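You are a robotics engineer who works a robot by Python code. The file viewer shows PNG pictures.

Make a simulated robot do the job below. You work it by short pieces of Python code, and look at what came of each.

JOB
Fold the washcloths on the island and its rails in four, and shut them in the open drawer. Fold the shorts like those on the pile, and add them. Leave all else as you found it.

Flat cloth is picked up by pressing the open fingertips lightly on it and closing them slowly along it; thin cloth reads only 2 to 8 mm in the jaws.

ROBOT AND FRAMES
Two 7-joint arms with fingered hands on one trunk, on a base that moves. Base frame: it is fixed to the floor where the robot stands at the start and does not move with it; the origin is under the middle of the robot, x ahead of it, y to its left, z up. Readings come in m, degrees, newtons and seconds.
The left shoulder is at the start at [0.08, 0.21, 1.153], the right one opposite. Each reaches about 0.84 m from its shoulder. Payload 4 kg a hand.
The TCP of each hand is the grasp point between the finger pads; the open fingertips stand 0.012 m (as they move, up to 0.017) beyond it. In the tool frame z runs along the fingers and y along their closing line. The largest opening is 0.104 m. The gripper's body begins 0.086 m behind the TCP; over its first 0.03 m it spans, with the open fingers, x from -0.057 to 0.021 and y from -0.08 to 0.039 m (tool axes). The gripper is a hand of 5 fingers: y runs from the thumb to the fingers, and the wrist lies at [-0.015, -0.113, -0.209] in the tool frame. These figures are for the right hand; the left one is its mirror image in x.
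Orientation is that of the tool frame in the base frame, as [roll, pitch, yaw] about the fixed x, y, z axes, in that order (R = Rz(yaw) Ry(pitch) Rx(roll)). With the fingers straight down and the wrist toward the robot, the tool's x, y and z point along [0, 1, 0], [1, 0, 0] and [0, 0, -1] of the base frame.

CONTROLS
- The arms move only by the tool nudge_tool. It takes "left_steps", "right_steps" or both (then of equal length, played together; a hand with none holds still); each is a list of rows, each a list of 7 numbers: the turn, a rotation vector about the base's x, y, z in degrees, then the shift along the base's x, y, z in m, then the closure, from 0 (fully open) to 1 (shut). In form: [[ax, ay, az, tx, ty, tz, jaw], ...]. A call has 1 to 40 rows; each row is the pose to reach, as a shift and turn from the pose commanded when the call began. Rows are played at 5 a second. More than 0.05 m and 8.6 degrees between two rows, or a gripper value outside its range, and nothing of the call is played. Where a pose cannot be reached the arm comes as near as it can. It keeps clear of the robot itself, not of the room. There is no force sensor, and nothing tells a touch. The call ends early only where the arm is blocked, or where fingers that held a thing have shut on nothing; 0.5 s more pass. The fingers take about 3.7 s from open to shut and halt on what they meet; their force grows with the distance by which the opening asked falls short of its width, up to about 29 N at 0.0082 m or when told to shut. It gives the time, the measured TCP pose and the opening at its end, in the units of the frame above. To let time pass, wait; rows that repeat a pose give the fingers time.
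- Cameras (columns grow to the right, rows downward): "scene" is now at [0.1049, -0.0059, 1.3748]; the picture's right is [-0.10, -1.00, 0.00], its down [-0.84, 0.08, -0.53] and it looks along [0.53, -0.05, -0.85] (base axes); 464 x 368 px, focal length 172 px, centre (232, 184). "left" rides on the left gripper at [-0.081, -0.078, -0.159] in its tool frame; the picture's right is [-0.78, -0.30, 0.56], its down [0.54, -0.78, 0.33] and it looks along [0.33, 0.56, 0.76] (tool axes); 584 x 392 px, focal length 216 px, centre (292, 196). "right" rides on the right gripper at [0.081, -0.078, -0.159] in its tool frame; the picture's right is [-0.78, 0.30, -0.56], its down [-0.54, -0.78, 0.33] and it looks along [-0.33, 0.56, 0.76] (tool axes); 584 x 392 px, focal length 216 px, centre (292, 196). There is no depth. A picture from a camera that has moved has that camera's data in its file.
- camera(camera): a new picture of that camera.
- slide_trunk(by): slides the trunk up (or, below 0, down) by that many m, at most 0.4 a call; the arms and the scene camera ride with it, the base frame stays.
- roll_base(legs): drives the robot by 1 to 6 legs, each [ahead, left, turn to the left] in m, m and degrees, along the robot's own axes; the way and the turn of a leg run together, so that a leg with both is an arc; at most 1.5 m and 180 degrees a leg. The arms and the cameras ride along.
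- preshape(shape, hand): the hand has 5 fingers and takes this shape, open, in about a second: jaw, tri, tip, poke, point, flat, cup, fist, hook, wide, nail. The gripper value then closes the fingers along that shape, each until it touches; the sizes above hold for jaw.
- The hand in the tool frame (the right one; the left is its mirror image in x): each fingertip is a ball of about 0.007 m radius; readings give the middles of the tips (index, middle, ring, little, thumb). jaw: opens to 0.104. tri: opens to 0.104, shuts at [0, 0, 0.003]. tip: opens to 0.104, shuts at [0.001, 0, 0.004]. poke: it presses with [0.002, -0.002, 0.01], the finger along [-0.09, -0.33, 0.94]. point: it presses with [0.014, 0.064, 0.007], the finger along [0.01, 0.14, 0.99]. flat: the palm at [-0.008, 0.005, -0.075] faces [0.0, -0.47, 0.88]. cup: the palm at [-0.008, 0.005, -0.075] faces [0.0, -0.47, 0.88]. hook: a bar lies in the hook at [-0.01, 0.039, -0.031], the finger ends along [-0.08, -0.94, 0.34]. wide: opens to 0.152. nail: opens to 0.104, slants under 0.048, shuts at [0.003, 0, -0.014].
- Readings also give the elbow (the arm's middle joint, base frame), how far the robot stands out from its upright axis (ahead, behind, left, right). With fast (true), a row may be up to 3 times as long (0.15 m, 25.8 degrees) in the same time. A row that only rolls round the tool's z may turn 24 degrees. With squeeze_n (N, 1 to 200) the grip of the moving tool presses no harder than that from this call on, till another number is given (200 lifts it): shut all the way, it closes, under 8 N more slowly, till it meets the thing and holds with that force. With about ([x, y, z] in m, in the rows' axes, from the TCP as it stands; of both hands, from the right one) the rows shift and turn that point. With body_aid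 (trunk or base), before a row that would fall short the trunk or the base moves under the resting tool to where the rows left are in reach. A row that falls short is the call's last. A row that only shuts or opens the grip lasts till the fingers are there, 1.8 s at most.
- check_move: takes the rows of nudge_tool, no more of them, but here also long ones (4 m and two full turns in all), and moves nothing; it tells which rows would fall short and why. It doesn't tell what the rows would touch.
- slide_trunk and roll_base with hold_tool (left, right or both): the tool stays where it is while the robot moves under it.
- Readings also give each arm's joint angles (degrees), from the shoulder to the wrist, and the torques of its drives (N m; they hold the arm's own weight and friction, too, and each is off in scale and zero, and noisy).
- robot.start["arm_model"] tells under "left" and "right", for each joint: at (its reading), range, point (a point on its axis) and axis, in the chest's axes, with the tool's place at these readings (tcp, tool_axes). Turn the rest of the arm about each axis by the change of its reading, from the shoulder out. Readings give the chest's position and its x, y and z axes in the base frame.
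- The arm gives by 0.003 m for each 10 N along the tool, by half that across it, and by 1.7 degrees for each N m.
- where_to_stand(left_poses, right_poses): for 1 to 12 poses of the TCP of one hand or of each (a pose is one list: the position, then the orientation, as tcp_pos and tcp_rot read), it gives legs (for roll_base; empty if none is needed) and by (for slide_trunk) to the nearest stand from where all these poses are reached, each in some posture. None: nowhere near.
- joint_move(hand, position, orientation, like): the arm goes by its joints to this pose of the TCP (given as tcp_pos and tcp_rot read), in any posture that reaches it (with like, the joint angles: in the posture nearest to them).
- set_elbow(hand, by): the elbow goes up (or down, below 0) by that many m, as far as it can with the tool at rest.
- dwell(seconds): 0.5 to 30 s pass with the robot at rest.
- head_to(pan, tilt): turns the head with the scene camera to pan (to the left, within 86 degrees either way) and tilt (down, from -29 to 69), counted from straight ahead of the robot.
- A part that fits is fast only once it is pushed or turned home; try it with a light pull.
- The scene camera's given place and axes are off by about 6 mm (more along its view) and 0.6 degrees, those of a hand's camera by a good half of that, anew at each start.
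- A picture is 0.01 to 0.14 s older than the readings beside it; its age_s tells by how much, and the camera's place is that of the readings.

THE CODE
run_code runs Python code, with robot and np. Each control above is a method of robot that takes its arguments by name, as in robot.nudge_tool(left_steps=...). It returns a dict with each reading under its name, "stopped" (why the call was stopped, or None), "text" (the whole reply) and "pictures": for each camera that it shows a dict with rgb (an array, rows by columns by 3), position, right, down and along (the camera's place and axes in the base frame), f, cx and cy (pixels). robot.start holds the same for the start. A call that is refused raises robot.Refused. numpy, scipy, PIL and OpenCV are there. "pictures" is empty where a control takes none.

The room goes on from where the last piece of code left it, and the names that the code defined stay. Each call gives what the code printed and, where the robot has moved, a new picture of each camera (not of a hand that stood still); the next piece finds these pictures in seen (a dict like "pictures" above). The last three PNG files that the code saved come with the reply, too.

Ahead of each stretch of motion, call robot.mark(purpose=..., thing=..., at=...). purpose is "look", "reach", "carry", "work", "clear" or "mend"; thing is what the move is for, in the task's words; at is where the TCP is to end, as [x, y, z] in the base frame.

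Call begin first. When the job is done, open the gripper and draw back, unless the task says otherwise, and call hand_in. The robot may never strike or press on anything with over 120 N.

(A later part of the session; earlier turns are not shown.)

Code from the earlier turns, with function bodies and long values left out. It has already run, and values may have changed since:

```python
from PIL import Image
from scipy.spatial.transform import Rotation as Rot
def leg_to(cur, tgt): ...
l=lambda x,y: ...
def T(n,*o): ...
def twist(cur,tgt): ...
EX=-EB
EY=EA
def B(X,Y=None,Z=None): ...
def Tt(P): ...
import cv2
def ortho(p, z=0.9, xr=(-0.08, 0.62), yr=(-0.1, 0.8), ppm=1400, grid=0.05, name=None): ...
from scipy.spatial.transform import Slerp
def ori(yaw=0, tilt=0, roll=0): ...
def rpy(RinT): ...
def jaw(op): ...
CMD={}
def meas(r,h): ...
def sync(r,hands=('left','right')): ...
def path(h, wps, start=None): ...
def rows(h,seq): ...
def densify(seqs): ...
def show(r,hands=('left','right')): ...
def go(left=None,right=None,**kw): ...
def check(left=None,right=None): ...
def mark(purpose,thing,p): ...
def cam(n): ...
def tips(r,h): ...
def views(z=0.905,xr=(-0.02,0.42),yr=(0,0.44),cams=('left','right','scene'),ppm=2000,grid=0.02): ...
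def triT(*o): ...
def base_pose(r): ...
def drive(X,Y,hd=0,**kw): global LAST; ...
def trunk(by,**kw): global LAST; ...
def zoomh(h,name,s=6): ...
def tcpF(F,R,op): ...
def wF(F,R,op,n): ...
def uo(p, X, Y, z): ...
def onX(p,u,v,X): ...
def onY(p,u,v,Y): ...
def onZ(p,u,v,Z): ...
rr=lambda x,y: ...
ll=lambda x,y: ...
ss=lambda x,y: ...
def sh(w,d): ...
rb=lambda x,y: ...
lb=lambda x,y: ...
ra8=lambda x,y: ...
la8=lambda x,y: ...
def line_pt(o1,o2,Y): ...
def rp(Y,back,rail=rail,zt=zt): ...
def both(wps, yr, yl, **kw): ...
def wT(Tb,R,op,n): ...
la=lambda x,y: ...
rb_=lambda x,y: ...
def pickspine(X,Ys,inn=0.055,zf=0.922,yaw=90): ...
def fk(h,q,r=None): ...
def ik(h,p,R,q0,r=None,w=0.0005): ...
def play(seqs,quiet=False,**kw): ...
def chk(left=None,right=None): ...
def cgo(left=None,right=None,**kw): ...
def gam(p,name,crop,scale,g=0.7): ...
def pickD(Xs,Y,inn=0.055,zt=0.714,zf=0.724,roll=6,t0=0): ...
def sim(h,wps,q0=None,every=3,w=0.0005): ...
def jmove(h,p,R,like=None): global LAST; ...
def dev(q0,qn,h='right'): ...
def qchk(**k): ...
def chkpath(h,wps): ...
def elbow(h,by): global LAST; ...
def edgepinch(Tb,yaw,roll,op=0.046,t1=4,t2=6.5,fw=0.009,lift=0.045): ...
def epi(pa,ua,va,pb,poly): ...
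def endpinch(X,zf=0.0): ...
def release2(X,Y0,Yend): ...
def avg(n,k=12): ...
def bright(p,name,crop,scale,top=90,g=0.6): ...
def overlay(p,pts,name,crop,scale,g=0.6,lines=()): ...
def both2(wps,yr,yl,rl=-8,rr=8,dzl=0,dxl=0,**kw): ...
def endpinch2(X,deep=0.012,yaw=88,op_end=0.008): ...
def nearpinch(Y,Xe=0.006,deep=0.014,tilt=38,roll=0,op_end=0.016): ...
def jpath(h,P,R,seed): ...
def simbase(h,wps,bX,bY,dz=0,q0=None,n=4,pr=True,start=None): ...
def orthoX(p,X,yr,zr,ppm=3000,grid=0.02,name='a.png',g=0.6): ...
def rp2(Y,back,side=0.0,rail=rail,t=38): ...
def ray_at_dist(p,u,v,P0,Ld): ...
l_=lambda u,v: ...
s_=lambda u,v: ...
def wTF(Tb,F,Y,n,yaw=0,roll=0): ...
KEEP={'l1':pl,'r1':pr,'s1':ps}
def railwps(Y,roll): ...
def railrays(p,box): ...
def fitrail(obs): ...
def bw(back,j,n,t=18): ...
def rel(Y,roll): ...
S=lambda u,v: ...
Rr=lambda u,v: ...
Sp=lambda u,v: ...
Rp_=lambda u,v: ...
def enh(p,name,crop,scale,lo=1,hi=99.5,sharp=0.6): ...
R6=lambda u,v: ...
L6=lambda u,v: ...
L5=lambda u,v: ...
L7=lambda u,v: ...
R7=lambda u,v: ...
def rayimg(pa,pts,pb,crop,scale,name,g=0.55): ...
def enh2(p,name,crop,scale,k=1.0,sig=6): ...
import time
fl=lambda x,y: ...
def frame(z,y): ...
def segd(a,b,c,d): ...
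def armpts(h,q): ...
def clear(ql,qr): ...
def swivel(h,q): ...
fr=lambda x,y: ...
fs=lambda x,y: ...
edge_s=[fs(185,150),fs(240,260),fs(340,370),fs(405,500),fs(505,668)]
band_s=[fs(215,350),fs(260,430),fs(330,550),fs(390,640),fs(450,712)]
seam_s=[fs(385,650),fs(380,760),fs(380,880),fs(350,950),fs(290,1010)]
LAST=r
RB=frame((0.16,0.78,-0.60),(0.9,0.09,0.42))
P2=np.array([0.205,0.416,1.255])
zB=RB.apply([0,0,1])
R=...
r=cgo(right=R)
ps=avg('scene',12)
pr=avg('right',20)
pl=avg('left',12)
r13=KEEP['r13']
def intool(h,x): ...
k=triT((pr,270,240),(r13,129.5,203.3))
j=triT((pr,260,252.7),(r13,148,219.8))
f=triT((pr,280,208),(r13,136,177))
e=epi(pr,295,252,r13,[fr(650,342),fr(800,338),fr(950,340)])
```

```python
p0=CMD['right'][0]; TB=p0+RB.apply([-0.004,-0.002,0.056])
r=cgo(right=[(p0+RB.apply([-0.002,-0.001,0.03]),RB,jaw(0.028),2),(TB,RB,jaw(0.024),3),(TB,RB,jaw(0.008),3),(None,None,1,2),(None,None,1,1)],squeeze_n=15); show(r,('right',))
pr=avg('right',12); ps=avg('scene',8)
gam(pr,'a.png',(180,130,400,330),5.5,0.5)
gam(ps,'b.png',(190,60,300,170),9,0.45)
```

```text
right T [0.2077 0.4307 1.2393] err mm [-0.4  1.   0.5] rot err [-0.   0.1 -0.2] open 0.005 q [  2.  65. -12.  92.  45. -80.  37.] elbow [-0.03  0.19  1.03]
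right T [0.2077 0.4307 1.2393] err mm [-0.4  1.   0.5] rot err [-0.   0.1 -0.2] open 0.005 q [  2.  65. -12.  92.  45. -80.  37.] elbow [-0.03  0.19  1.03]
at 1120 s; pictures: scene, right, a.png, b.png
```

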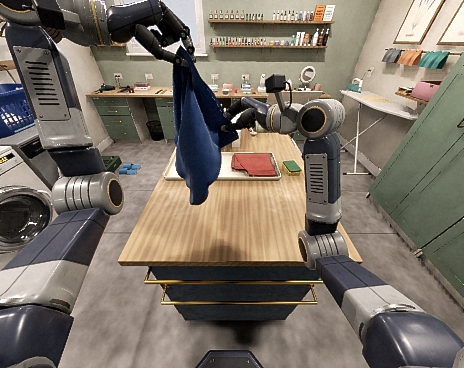

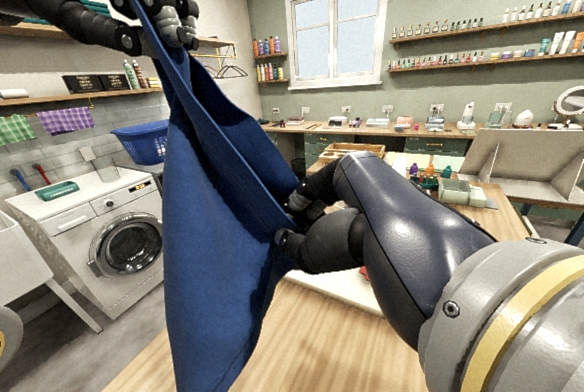

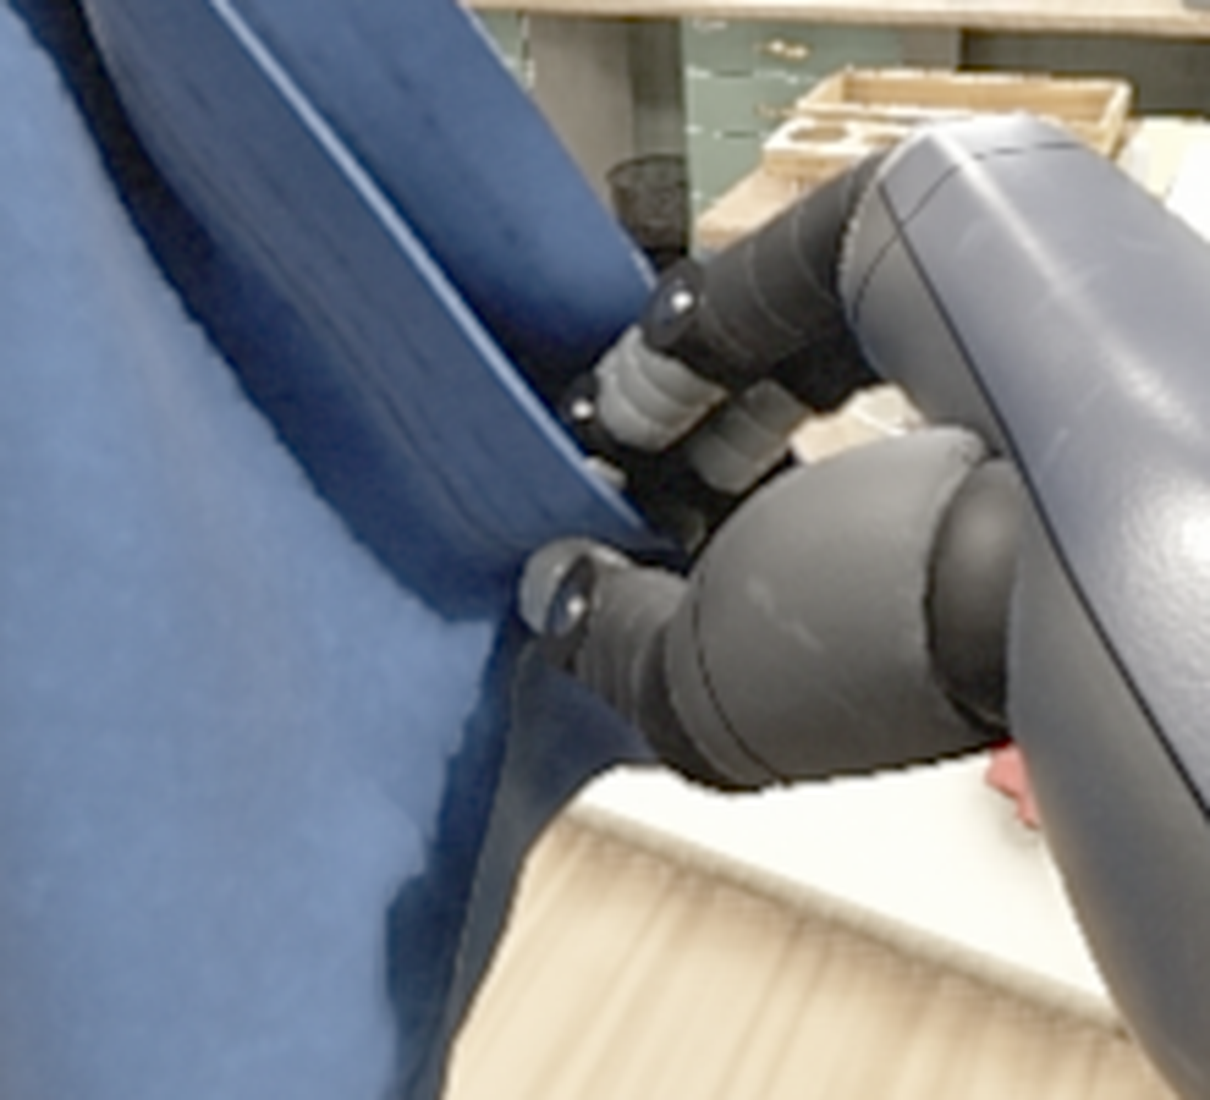

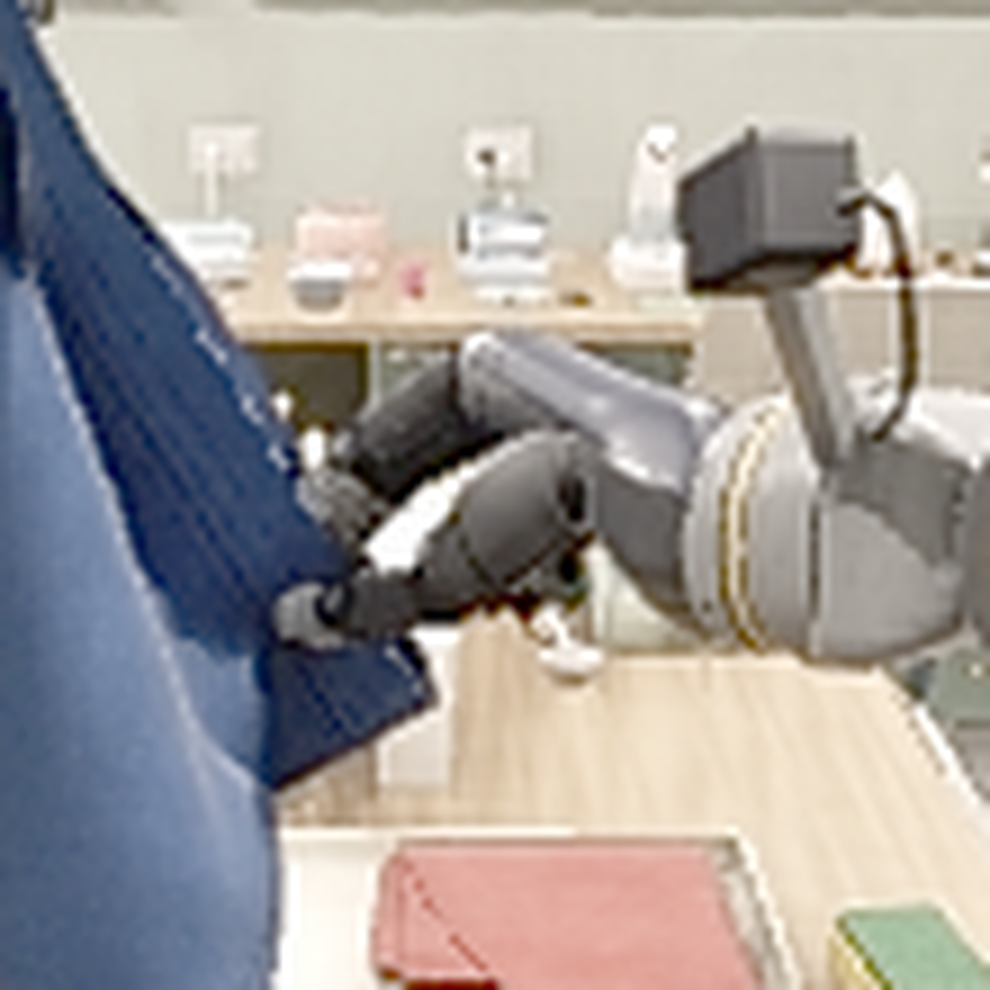

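```python
Rp=[np.array(x) for x in [(0.21,0.365,1.30),(0.21,0.32,1.385)]]
Lp=[Rp[0]+[-0.01,0.145,0.06],Rp[1]+[-0.015,0.135,-0.08]]
R=[(Rp[0],ori(35,30,22),None,5),(Rp[1],ori(68,35,0),None,6),(None,None,None,12)]
L=[(Lp[0],ori(-70,45,0),None,5),(Lp[1],ori(-76,42,0),None,6),(Lp[1]+[0,0.002,0],ori(-76,42,0),jaw(0.03),3),(Lp[1]+[-0.012,0.06,0.025],ori(-78,45,0),jaw(0.04),3),((0.18,0.56,1.23),ori(-80,55,0),jaw(0.04),6)]
a,b=path('left',L),path('right',R)
print([round(float(np.linalg.norm(x[0]-y[0])),3) for x,y in zip(a,b)])
ql=np.array(LAST['left_joint angles']);qr=np.array(LAST['right_joint angles'])
for i,(x,y) in enumerate(zip(a,b)):
    ql,e1=ik('left',x[0],x[1],ql,w=0.0005); qr,e2=ik('right',y[0],y[1],qr,w=0.0005)
    if i%4==2: print(ql.round(0),qr.round(0),round(swivel('right',qr)[0]),clear(ql,qr).min())
mark('reach','shorts',(0.2,0.45,1.17))
r=cgo(left=L,right=R); show(r)
time.sleep(2)
ps=avg('scene',12); pr=avg('right',12); pl=avg('left',20)
gam(ps,'a.png',(170,40,310,215),6.5,0.45)
gam(pl,'b.png',(230,60,584,392),3.4,0.45)
```

```text
[0.16, 0.156, 0.153, 0.155, 0.157, 0.156, 0.151, 0.15, 0.152, 0.156, 0.158, 0.158, 0.158, 0.159, 0.168, 0.187, 0.204, 0.217, 0.233, 0.251, 0.268, 0.282, 0.287]
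[ 14.  92.   0.  59.  79. -93. -29.] [  7.  75. -11.  83.  56. -86.  18.] 12 0.15
[ 12.  88.   0.  60.  80. -95. -32.] [ 11.  91.  -7.  65.  67. -93.  -7.] 9 0.15
[  8.  84.  -2.  63.  80. -94. -33.] [ 13. 104.  -4.  44.  75. -98. -32.] 4 0.16
[ 10.  84.  -1.  62.  82. -96. -34.] [ 13. 104.  -4.  44.  75. -98. -32.] 4 0.17
[  16.   81.    5.   61.   88. -101.  -38.] [ 13. 104.  -4.  44.  75. -98. -32.] 4 0.23
[  16.   67.   10.   66.   92. -102.  -46.] [ 13. 104.  -4.  44.  75. -98. -32.] 4 0.29
left T [0.18   0.5608 1.2302] err mm [-0.   0.8  0.2] rot err [ 0.2  0.2 -0.2] open 0.0385 q [  16.   67.   10.   66.   92. -102.  -45.] elbow [-0.03  0.69  1.04]
right T [0.2098 0.3212 1.3852] err mm [-0.2  1.2  0.2] rot err [ 0.3  0.1 -0.1] open 0.0045 q [ 13. 103.  -4.  45.  76. -98. -31.] elbow [-0.    0.13  1.23]
left T [0.18   0.5608 1.2302] err mm [-0.   0.8  0.2] rot err [ 0.2  0.2 -0.2] open 0.0385 q [  16.   67.   10.   66.   92. -102.  -45.] elbow [-0.03  0.69  1.04]
right T [0.2098 0.3212 1.3852] err mm [-0.2  1.2  0.2] rot err [ 0.3  0.1 -0.1] open 0.0045 q [ 13. 103.  -4.  45.  76. -98. -31.] elbow [-0.    0.13  1.23]
at 1143 s; pictures: scene, right, left, a.png, b.png
```

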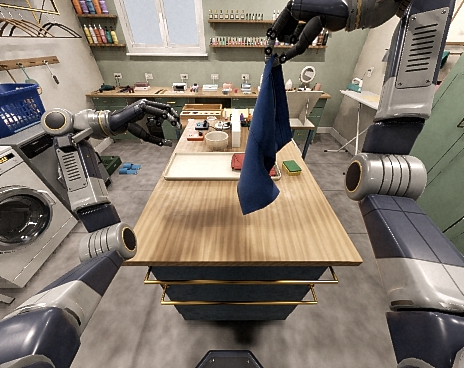

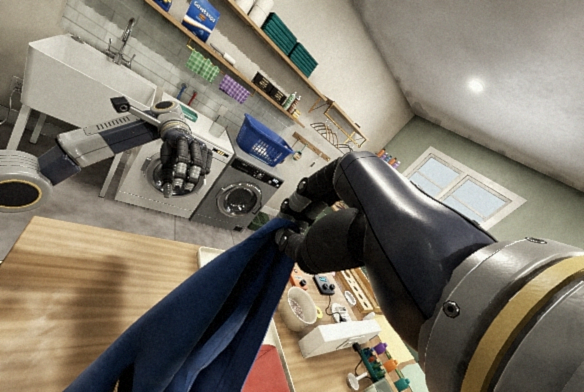

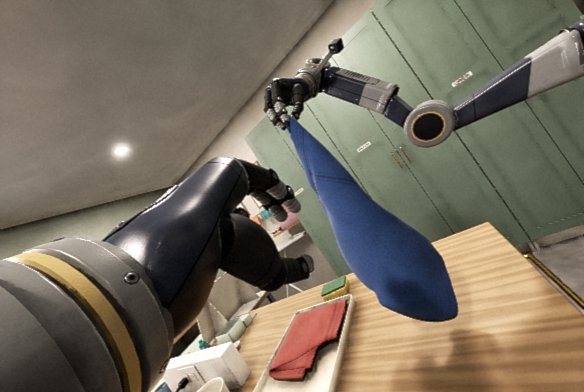

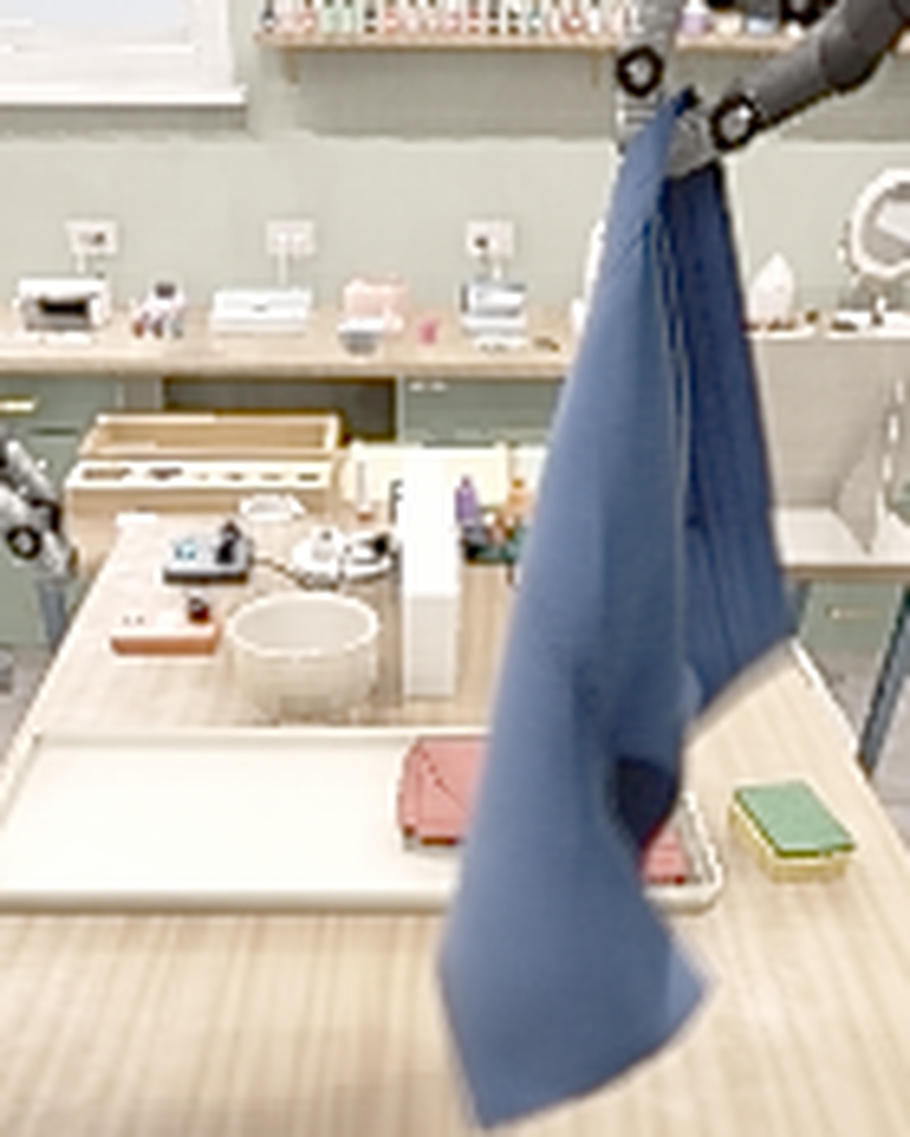

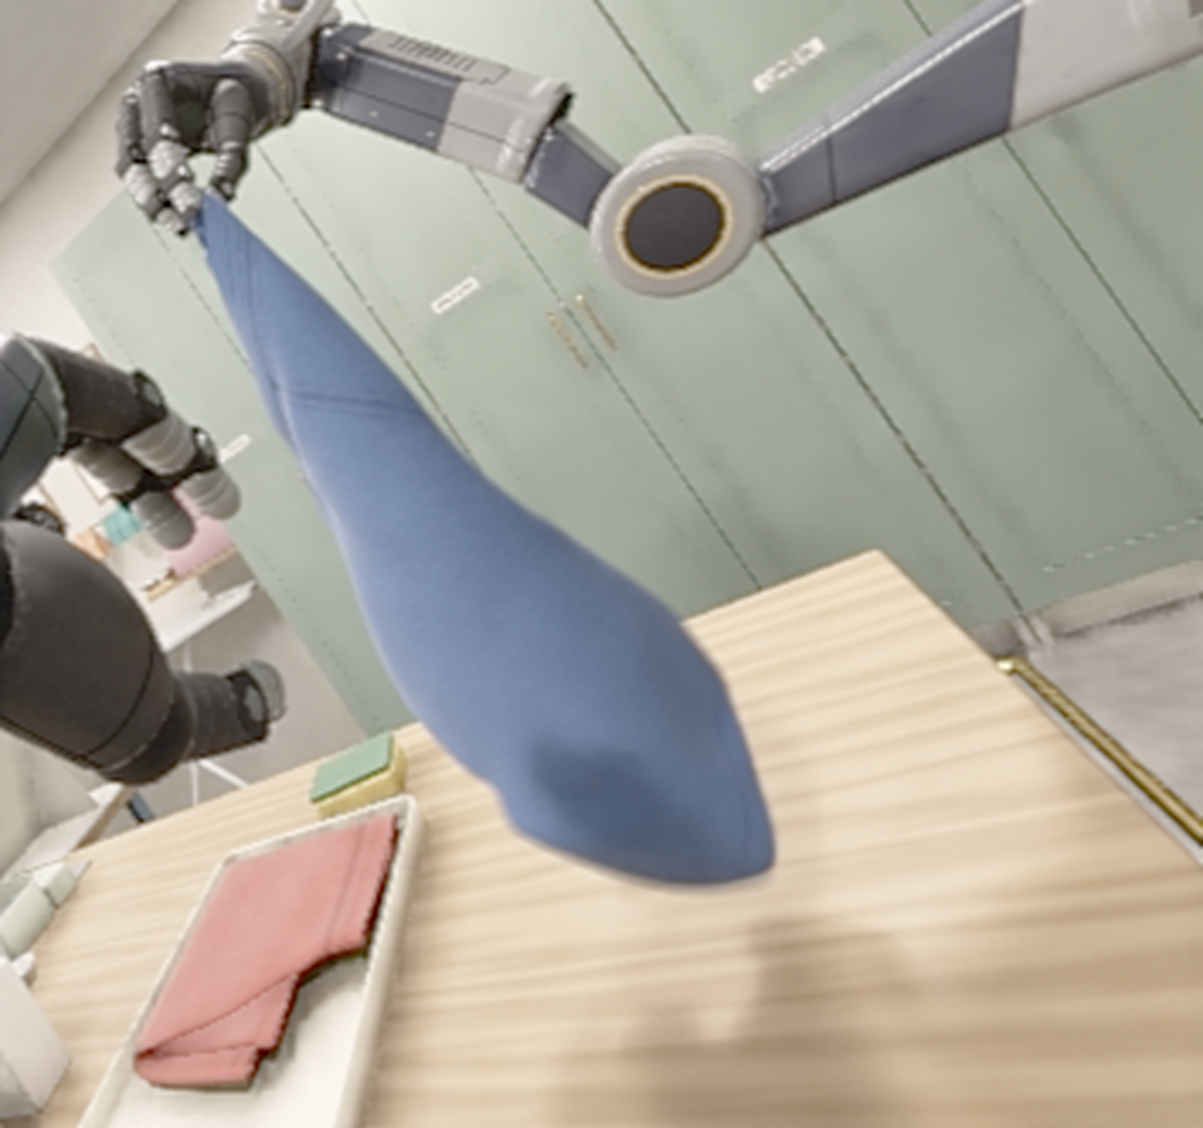

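```python
import re
t=robot.start['text']; print([s for s in t.split('\n') if 'trunk' in s.lower() or 'chest' in s.lower()][:6])
print([k for k in LAST.keys()])
q0=np.array(LAST['right_joint angles'])
for p_,z_,y_ in [((0.2,0.33,1.36),(0.8,-0.3,-0.5),(-0.2,0.67,-0.7)),((0.15,0.33,1.36),(0.6,-0.4,-0.7),(-0.1,0.8,-0.55)),((0.15,0.33,1.36),(0.7,-0.1,-0.7),(-0.3,0.85,-0.42))]:
    Rr=frame(z_,y_); n=int((CMD['right'][1].inv()*Rr).magnitude()*57.3/8)+1; print(n)
    q=sim('right',[(p_,Rr,None,n)],every=4); print(swivel('right',q)[0], chkpath('right',[(p_,Rr,None,n)]))
ps=avg('scene',12); pr=avg('right',20); pl=avg('left',20)
enh2(ps,'a.png',(230,40,305,220),6.5,k=1.2,sig=2.5)
enh2(pr,'b.png',(60,200,320,392),4.6,k=1.2,sig=5)
```

```text
['trunk travel left (down, up): [-0.528, 0.312]', 'chest position: [0.0026, 0.0011, 1.1528]', 'chest axes: [[1.0, 0.0, -0.0022], [0.0, 1.0, -0.0009], [0.0022, 0.0009, 1.0]]']
['stopped', 'text', 'time', 'left_tcp_pos', 'left_tcp_rot', 'left_opening', 'left_shape', 'left_fingertips', 'left_joint angles', 'left_joint torques', 'left_elbow', 'right_tcp_pos', 'right_tcp_rot', 'right_opening', 'right_shape', 'right_fingertips', 'right_joint angles', 'right_joint torques', 'right_elbow', "left joints allow a turn about the tool's z of", "right joints allow a turn about the tool's z of", 'trunk travel left (down, up)', 'robot x, y, heading', 'stands out', 'chest position', 'chest axes', 'head pan, tilt', 'pictures']
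13
[0.21 0.32 1.38] [   9.  117.  -14.   30.   72. -106.  -57.] 0.0 elb [-0.01  0.15  1.29] wr [0.14 0.17 1.55]
[0.2  0.33 1.37] [   4.  121.  -26.   32.   66. -112.  -76.] 0.0 elb [-0.02  0.17  1.31] wr [0.12 0.24 1.57]
[0.2  0.33 1.36] [   3.  120.  -39.   45.   62. -115.  -91.] 0.0 elb [-0.02  0.17  1.31] wr [0.07 0.31 1.56]
[0.2  0.33 1.36] [   3.  119.  -42.   49.   62. -115.  -95.] 0.0 elb [-0.02  0.17  1.31] wr [0.06 0.33 1.55]
56.295076150066045 (False, "right hand would fall short: row 3, 4, 5, 6, 7, 8, 9, 10, 11, 12, 13 (row 3: the arm would meet the robot's body; short by 0.001 m and 3.0 d")
11
[0.19 0.32 1.38] [   9.  116.  -15.   33.   71. -109.  -51.] 0.0 elb [-0.01  0.15  1.29] wr [0.13 0.18 1.55]
[0.16 0.33 1.36] [   8.  122.  -36.   40.   79. -115.  -62.] 0.0 elb [-0.03  0.15  1.32] wr [0.08 0.26 1.58]
[0.15 0.33 1.36] [  10.  124.  -47.   52.   80. -115.  -69.] 0.077 elb [-0.04  0.14  1.33] wr [0.04 0.31 1.57]
66.29829533438054 (False, "right hand would fall short: row 3, 4, 5, 6, 7, 8, 9, 10, 11 (row 3: the arm would meet the robot's body; short by 0.004 m and 4.0 degrees; ")
10
[0.19 0.32 1.38] [  10.  113.  -12.   38.   74. -108.  -55.] 0.0 elb [-0.01  0.14  1.27] wr [0.13 0.16 1.54]
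[0.16 0.33 1.36] [  11.  116.  -26.   50.   78. -115.  -70.] 0.0 elb [-0.02  0.14  1.29] wr [0.07 0.23 1.56]
[0.15 0.33 1.36] [  13.  118.  -34.   54.   82. -115.  -79.] 0.0 elb [-0.02  0.13  1.3 ] wr [0.05 0.26 1.56]
48.79193690386924 (False, "right hand would fall short: row 6, 7, 8, 9, 10 (row 6: the arm would meet the robot's body; short by 0.004 m and 3.0 degrees; the last pose")
at 1146 s; pictures: scene, a.png, b.png
```

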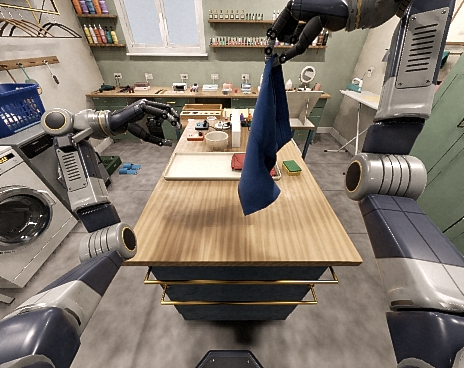

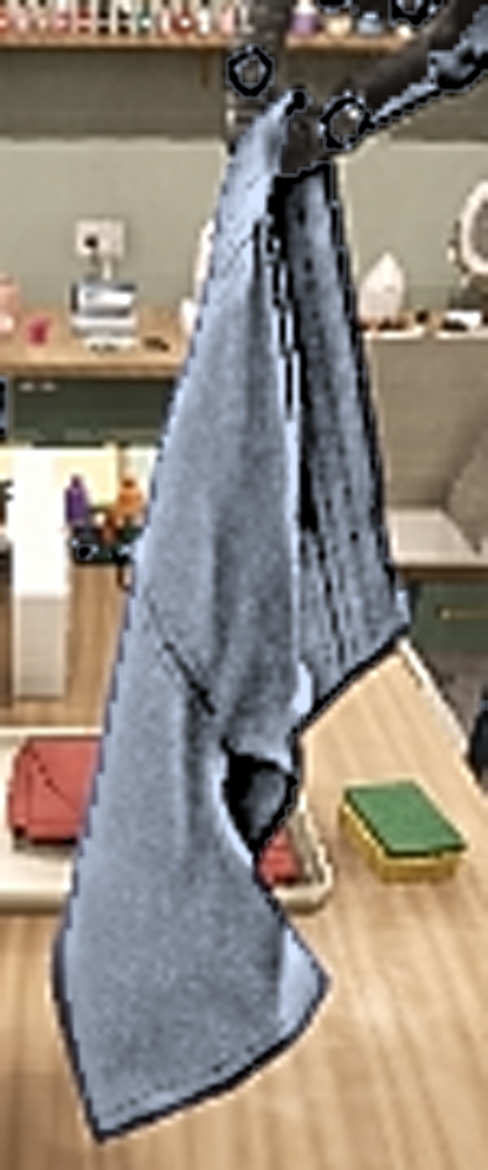

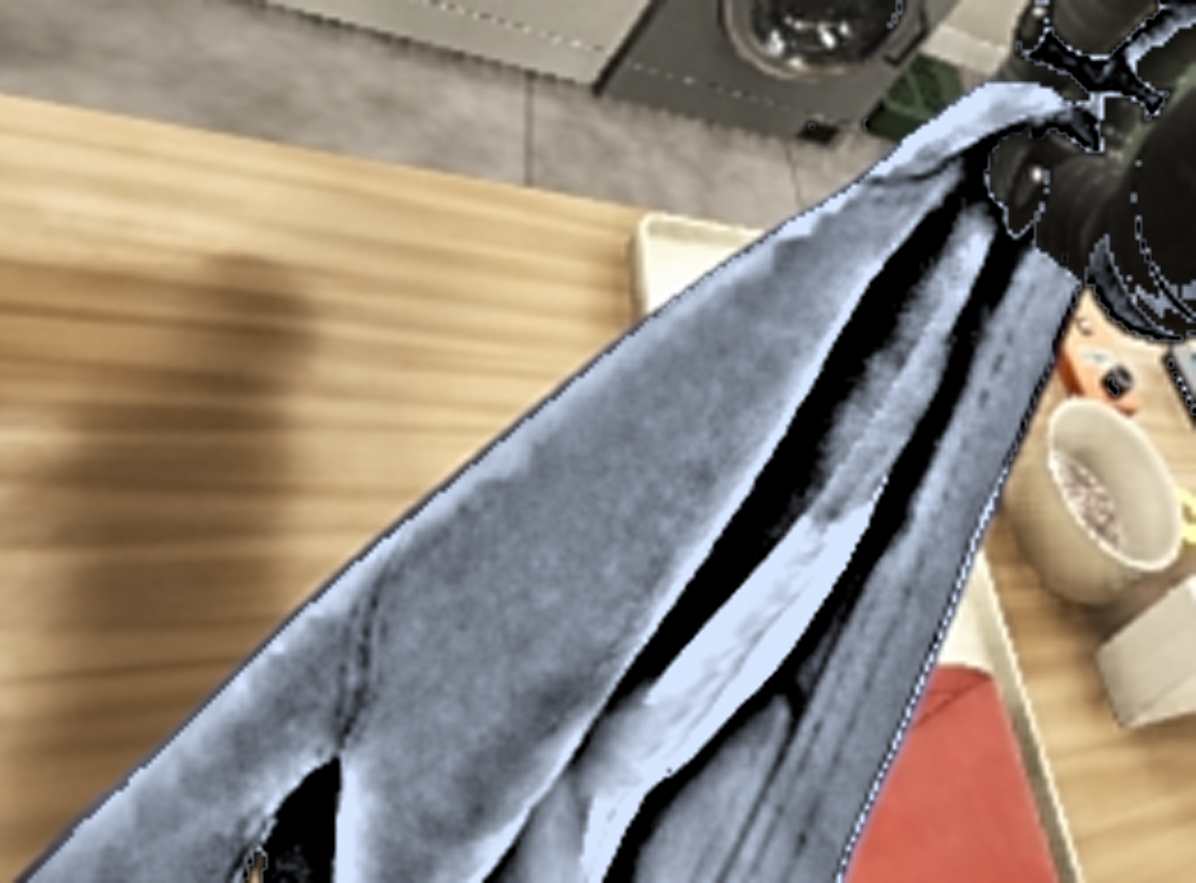

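```python
import copy
def simz(h,wps,dz,q0=None,every=4,start=None,dxy=(0,0)):
    rr=dict(LAST); rr['chest position']=list(np.array(LAST['chest position'])+[0,0,dz]+dxy[0]*EX+dxy[1]*EY)
    q=np.array(LAST[h+'_joint angles']) if q0 is None else np.array(q0,float)
    st=start or CMD[h]
    if q0 is None:
        for f in np.linspace(0,1,8)[1:]:
            r2=dict(LAST); r2['chest position']=list(np.array(LAST['chest position'])+f*(np.array([0,0,dz])+dxy[0]*EX+dxy[1]*EY)); q,e=ik(h,st[0],st[1],q,r=r2)
    print('start',q.round(0))
    s=path(h,wps,start=st)
    for i,(p_,R1,j) in enumerate(s):
        q,e_=ik(h,p_,R1,q,r=rr)
        if i%every==every-1 or i==len(s)-1:
            pts=fk(h,q,rr)[2]; print(p_.round(2),q.round(0),round(e_,3),'elb',pts[3].round(2),'wr',pts[5].round(2))
    return q
for p_,z_,y_ in [((0.2,0.33,1.37),(0.8,-0.3,-0.5),(-0.2,0.67,-0.7)),((0.17,0.33,1.37),(0.6,-0.4,-0.7),(-0.1,0.8,-0.55))]:
    Rr=frame(z_,y_); n=int((CMD['right'][1].inv()*Rr).magnitude()*57.3/8)+1; print(n)
    q=simz('right',[(p_,Rr,None,n)],0.22)
simz('left',[((0.12,0.42,1.17),ori(-45,55,0),None,6)],0.22)
```

```text
13
start [ 14.  65.  -5.  76.  74. -94. -39.]
[0.21 0.32 1.38] [  14.   75.  -15.   73.   69. -102.  -54.] 0.0 elb [-0.01  0.13  1.3 ] wr [0.14 0.17 1.55]
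[0.2  0.33 1.37] [  13.   80.  -28.   77.   63. -107.  -67.] 0.0 elb [-0.    0.13  1.33] wr [0.12 0.24 1.58]
[0.2  0.33 1.37] [  12.   84.  -42.   85.   55. -109.  -80.] 0.0 elb [-0.    0.12  1.35] wr [0.07 0.31 1.57]
[0.2  0.33 1.37] [  13.   85.  -45.   87.   52. -109.  -82.] 0.0 elb [-0.    0.12  1.35] wr [0.06 0.33 1.56]
11
start [ 14.  65.  -5.  76.  74. -94. -39.]
[0.2  0.32 1.38] [  14.   75.  -16.   74.   68. -104.  -49.] 0.0 elb [-0.01  0.13  1.3 ] wr [0.14 0.18 1.56]
[0.18 0.33 1.37] [  12.   82.  -30.   79.   62. -112.  -57.] 0.0 elb [-0.    0.13  1.34] wr [0.1  0.26 1.59]
[0.17 0.33 1.37] [  10.   87.  -42.   83.   58. -115.  -63.] 0.0 elb [0.   0.13 1.37] wr [0.07 0.33 1.59]
start [  17.   43.    9.   62.   90. -104.  -75.]
[0.14 0.46 1.19] [  2.  10.   7.  99.  83. -66. -70.] 0.0 elb [-0.26  0.62  1.1 ] wr [0.02 0.66 1.21]
[0.12 0.42 1.17] [ -5.  -2.  -0. 108.  75. -42. -68.] 0.0 elb [-0.32  0.62  1.1 ] wr [-0.04  0.6   1.2 ]
at 1146 s; pictures: none, as the robot has not moved
```

```python
mark('reach','shorts',(0.15,0.42,1.17))
r=trunk(0.19,hold_tool='both'); show(r)
CMD['right']=(CMD['right'][0],CMD['right'][1],1.0)
Rr=frame((0.8,-0.27,-0.53),(-0.2,0.70,-0.68))
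R=[((0.2,0.33,1.385),Rr,None,13)]
print(chkpath('right',R))
r=cgo(right=R); show(r,('right',))
time.sleep(2)
ps=avg('scene',12); pr=avg('right',12); pl=avg('left',20)
gam(ps,'a.png',(170,70,330,260),6,0.45)
gam(pl,'b.png',(230,60,584,392),3.4,0.45)
```

```text
chest z 1.3639 None
left T [0.1802 0.5612 1.2286] err mm [0. 0. 0.] rot err [0. 0. 0.] open 0.0385 q [  17.   45.    9.   65.   90. -104.  -69.] elbow [-0.1   0.68  1.14]
right T [0.2096 0.3207 1.3843] err mm [0. 0. 0.] rot err [0. 0. 0.] open 0.0045 q [ 14.  70.  -6.  74.  75. -95. -35.] elbow [-0.02  0.13  1.24]
(True, 'every row is in reach\nright fingertips at the last pose, as now bent (base frame): [[1.051, 0.24, 1.375], [1.063, 0.233, 1.385], [1.074, 0.2')
right T [0.2    0.3293 1.3857] err mm [ 0.  -0.7  0.7] rot err [-0.1 -0.   0.1] open 0.0045 q [  19.   98.  -52.   82.   71. -102.  -79.] elbow [-0.01  0.09  1.4 ]
right T [0.2    0.3293 1.3857] err mm [ 0.  -0.7  0.7] rot err [-0.1 -0.   0.1] open 0.0045 q [  19.   98.  -52.   82.   71. -102.  -79.] elbow [-0.01  0.09  1.4 ]
at 1155 s; pictures: scene, right, a.png, b.png
```

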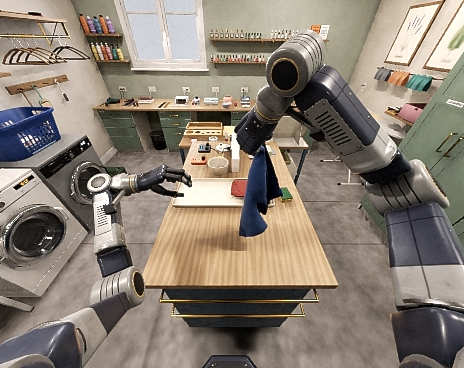

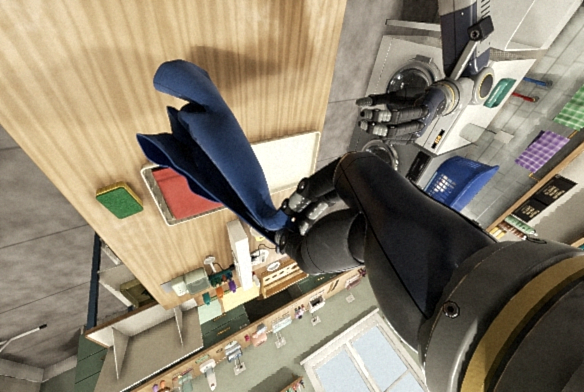

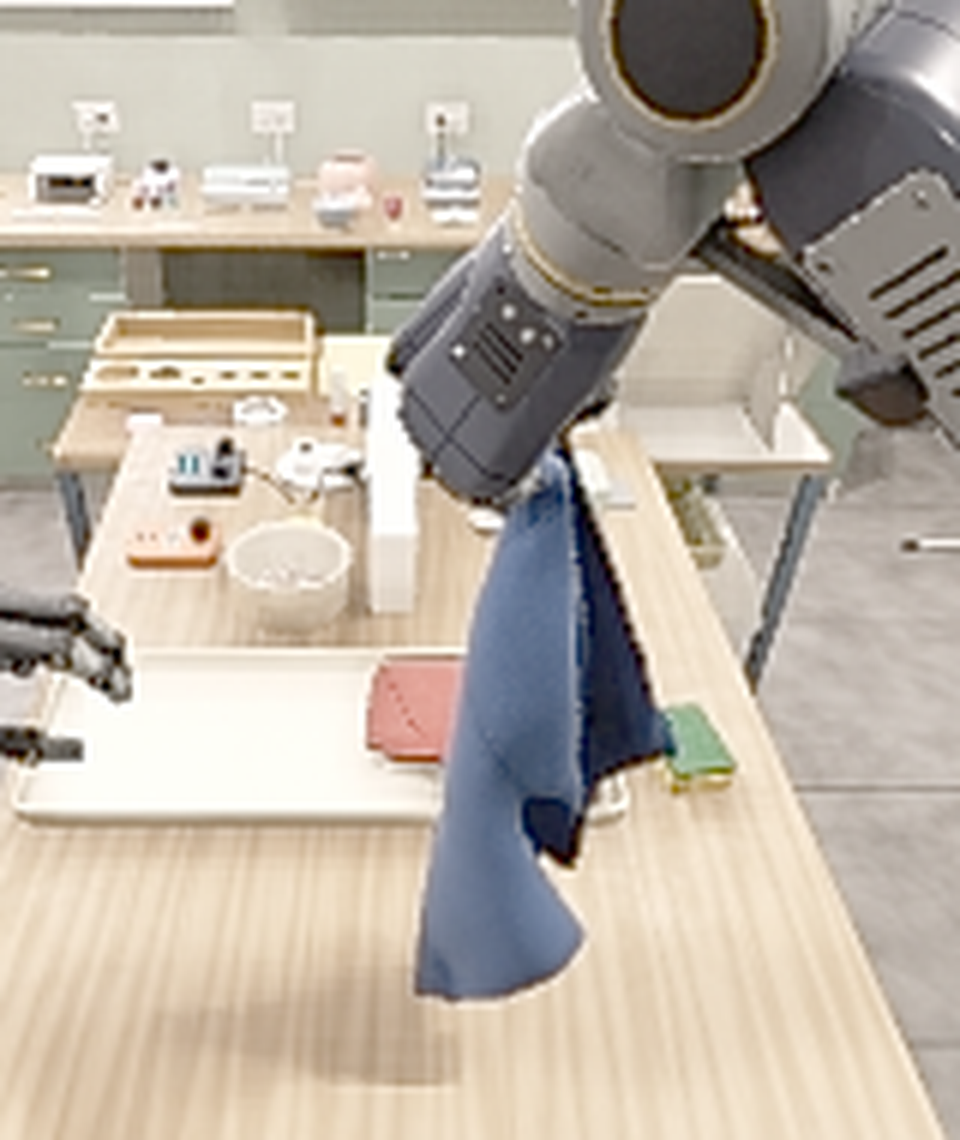

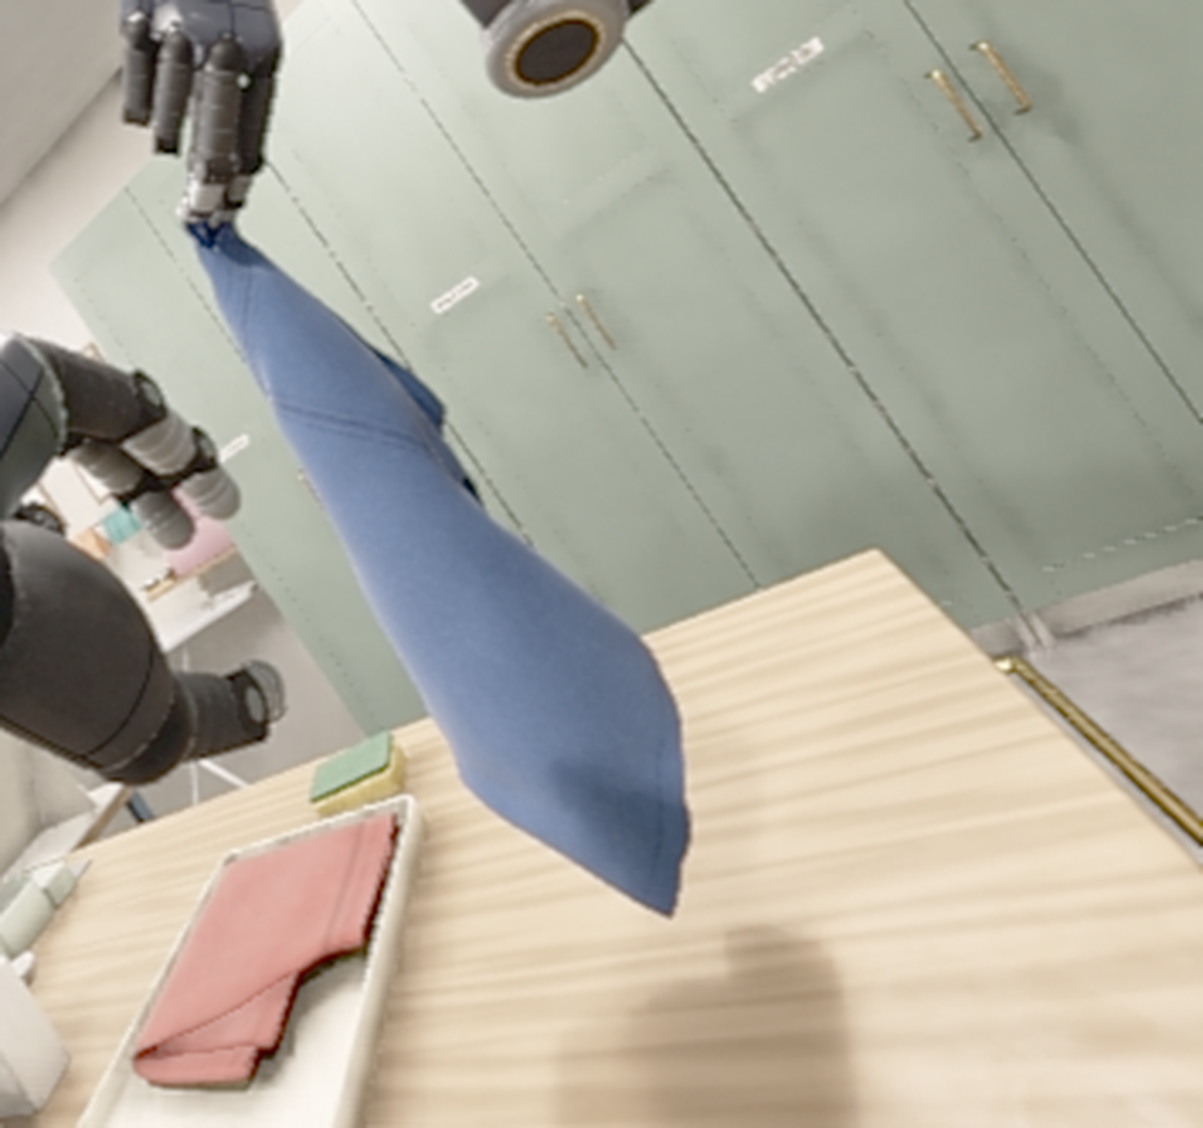

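```python
pr=avg('right',40); pl=avg('left',20)
KEEP['s15'],KEEP['l15'],KEEP['r15']=ps,pl,pr
gam(pr,'a.png',(120,50,340,270),5.5,0.42)
enh2(pr,'b.png',(125,95,305,260),6.5,k=1.2,sig=5)
gam(pl,'c.png',(265,95,385,215),9,0.5)
print(tips(LAST,'right').round(3),Tt(pr['position']))
```

```text
[[0.196 0.329 1.374]
 [0.205 0.338 1.385]
 [0.163 0.361 1.436]
 [0.166 0.369 1.446]
 [0.201 0.326 1.386]] [0.0434 0.2634 1.4808]
at 1155 s; pictures: a.png, b.png, c.png
```

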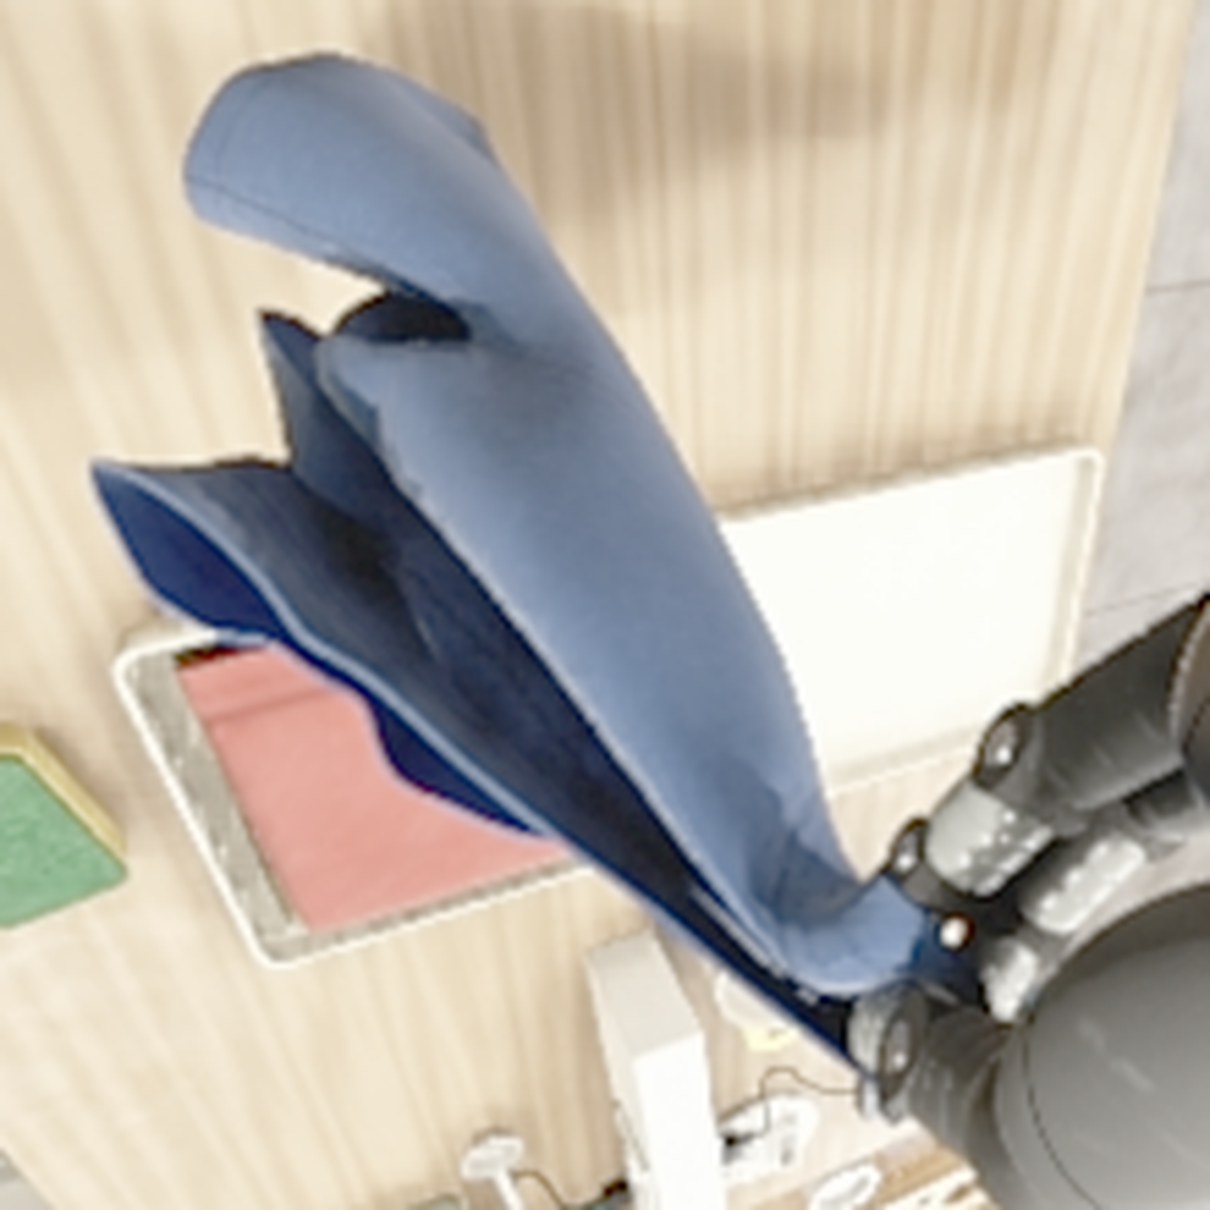

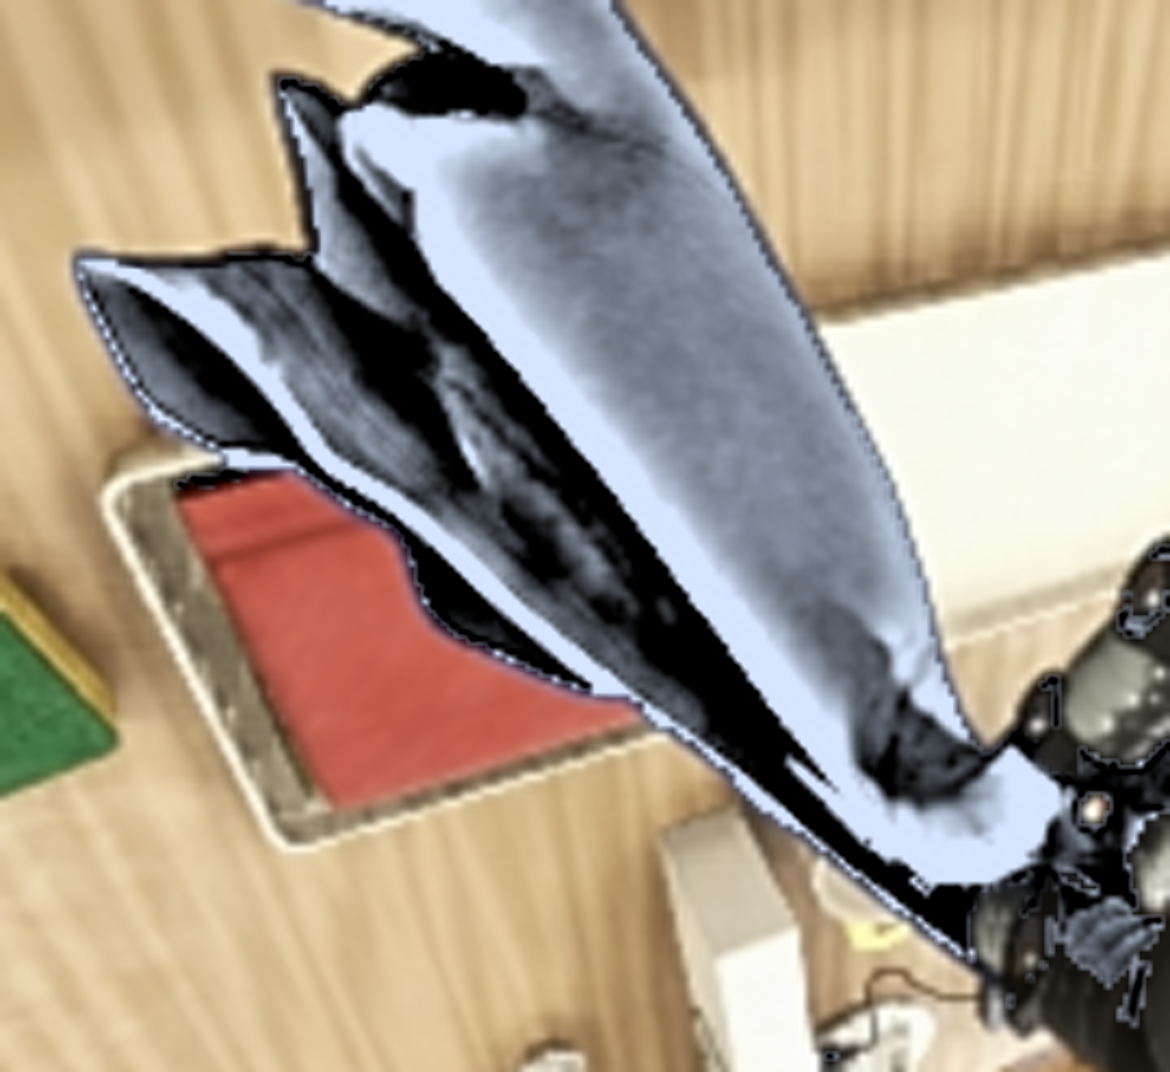

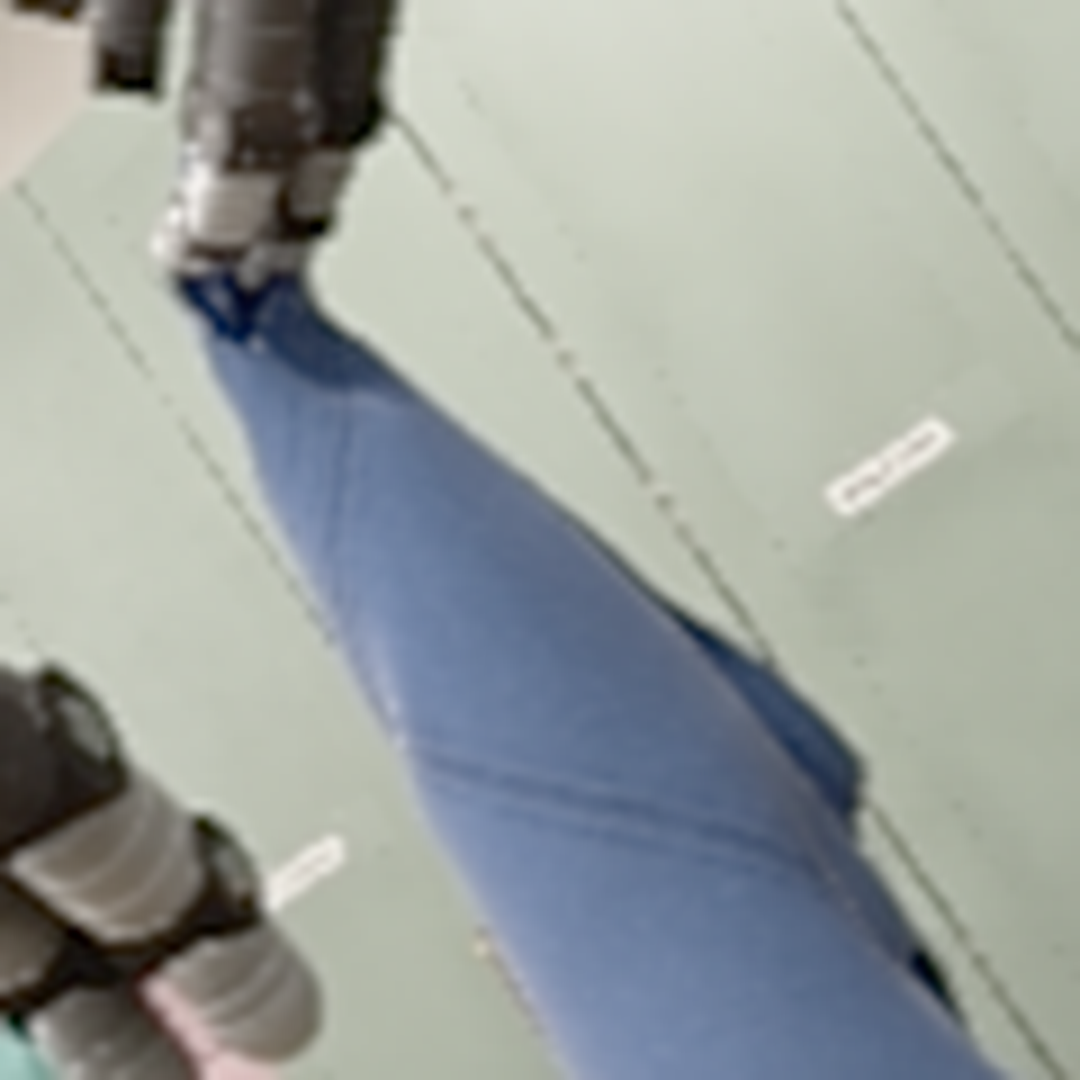

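```python
ps=avg('scene',25)
c=triT((pr,137,134),(ps,282,195)); print(c,np.linalg.norm(c[0]-CMD['right'][0]))
c2=triT((pr,137,134),(pl,360.5,181)); print(c2,np.linalg.norm(c2[0]-CMD['right'][0]))
print('band end',epi(pr,173,134,ps,[(282,195),(269,200),(267,205)]))
print('hip',triT((pr,168,107),(ps,265.5,214)))
gam(ps,'a.png',(232,135,295,242),11,0.4)
im=np.asarray(pr['rgb'])[95:225,130:260].astype(float); g=np.log(im[...,2]+im[...,1]+2); m=im[...,2]>im[...,0]*1.3
o=np.clip((g-np.percentile(g[m],1))/(np.percentile(g[m],62)-np.percentile(g[m],1)),0,1)*255
Image.fromarray(cv2.resize(o,None,fx=9,fy=9,interpolation=cv2.INTER_CUBIC).clip(0,255).astype('uint8')).save('b.png')
```

```text
(array([0.172, 0.238, 1.21 ]), [0.0072, 0.0072]) 0.19968224758350459
(array([0.176, 0.232, 1.205]), [0.0046, 0.0046]) 0.20634921855921814
band end (array([0.188, 0.266, 1.183]), 0.0001)
hip (array([0.191, 0.277, 1.09 ]), [0.0055, 0.0055])
at 1155 s; pictures: a.png, b.png
```

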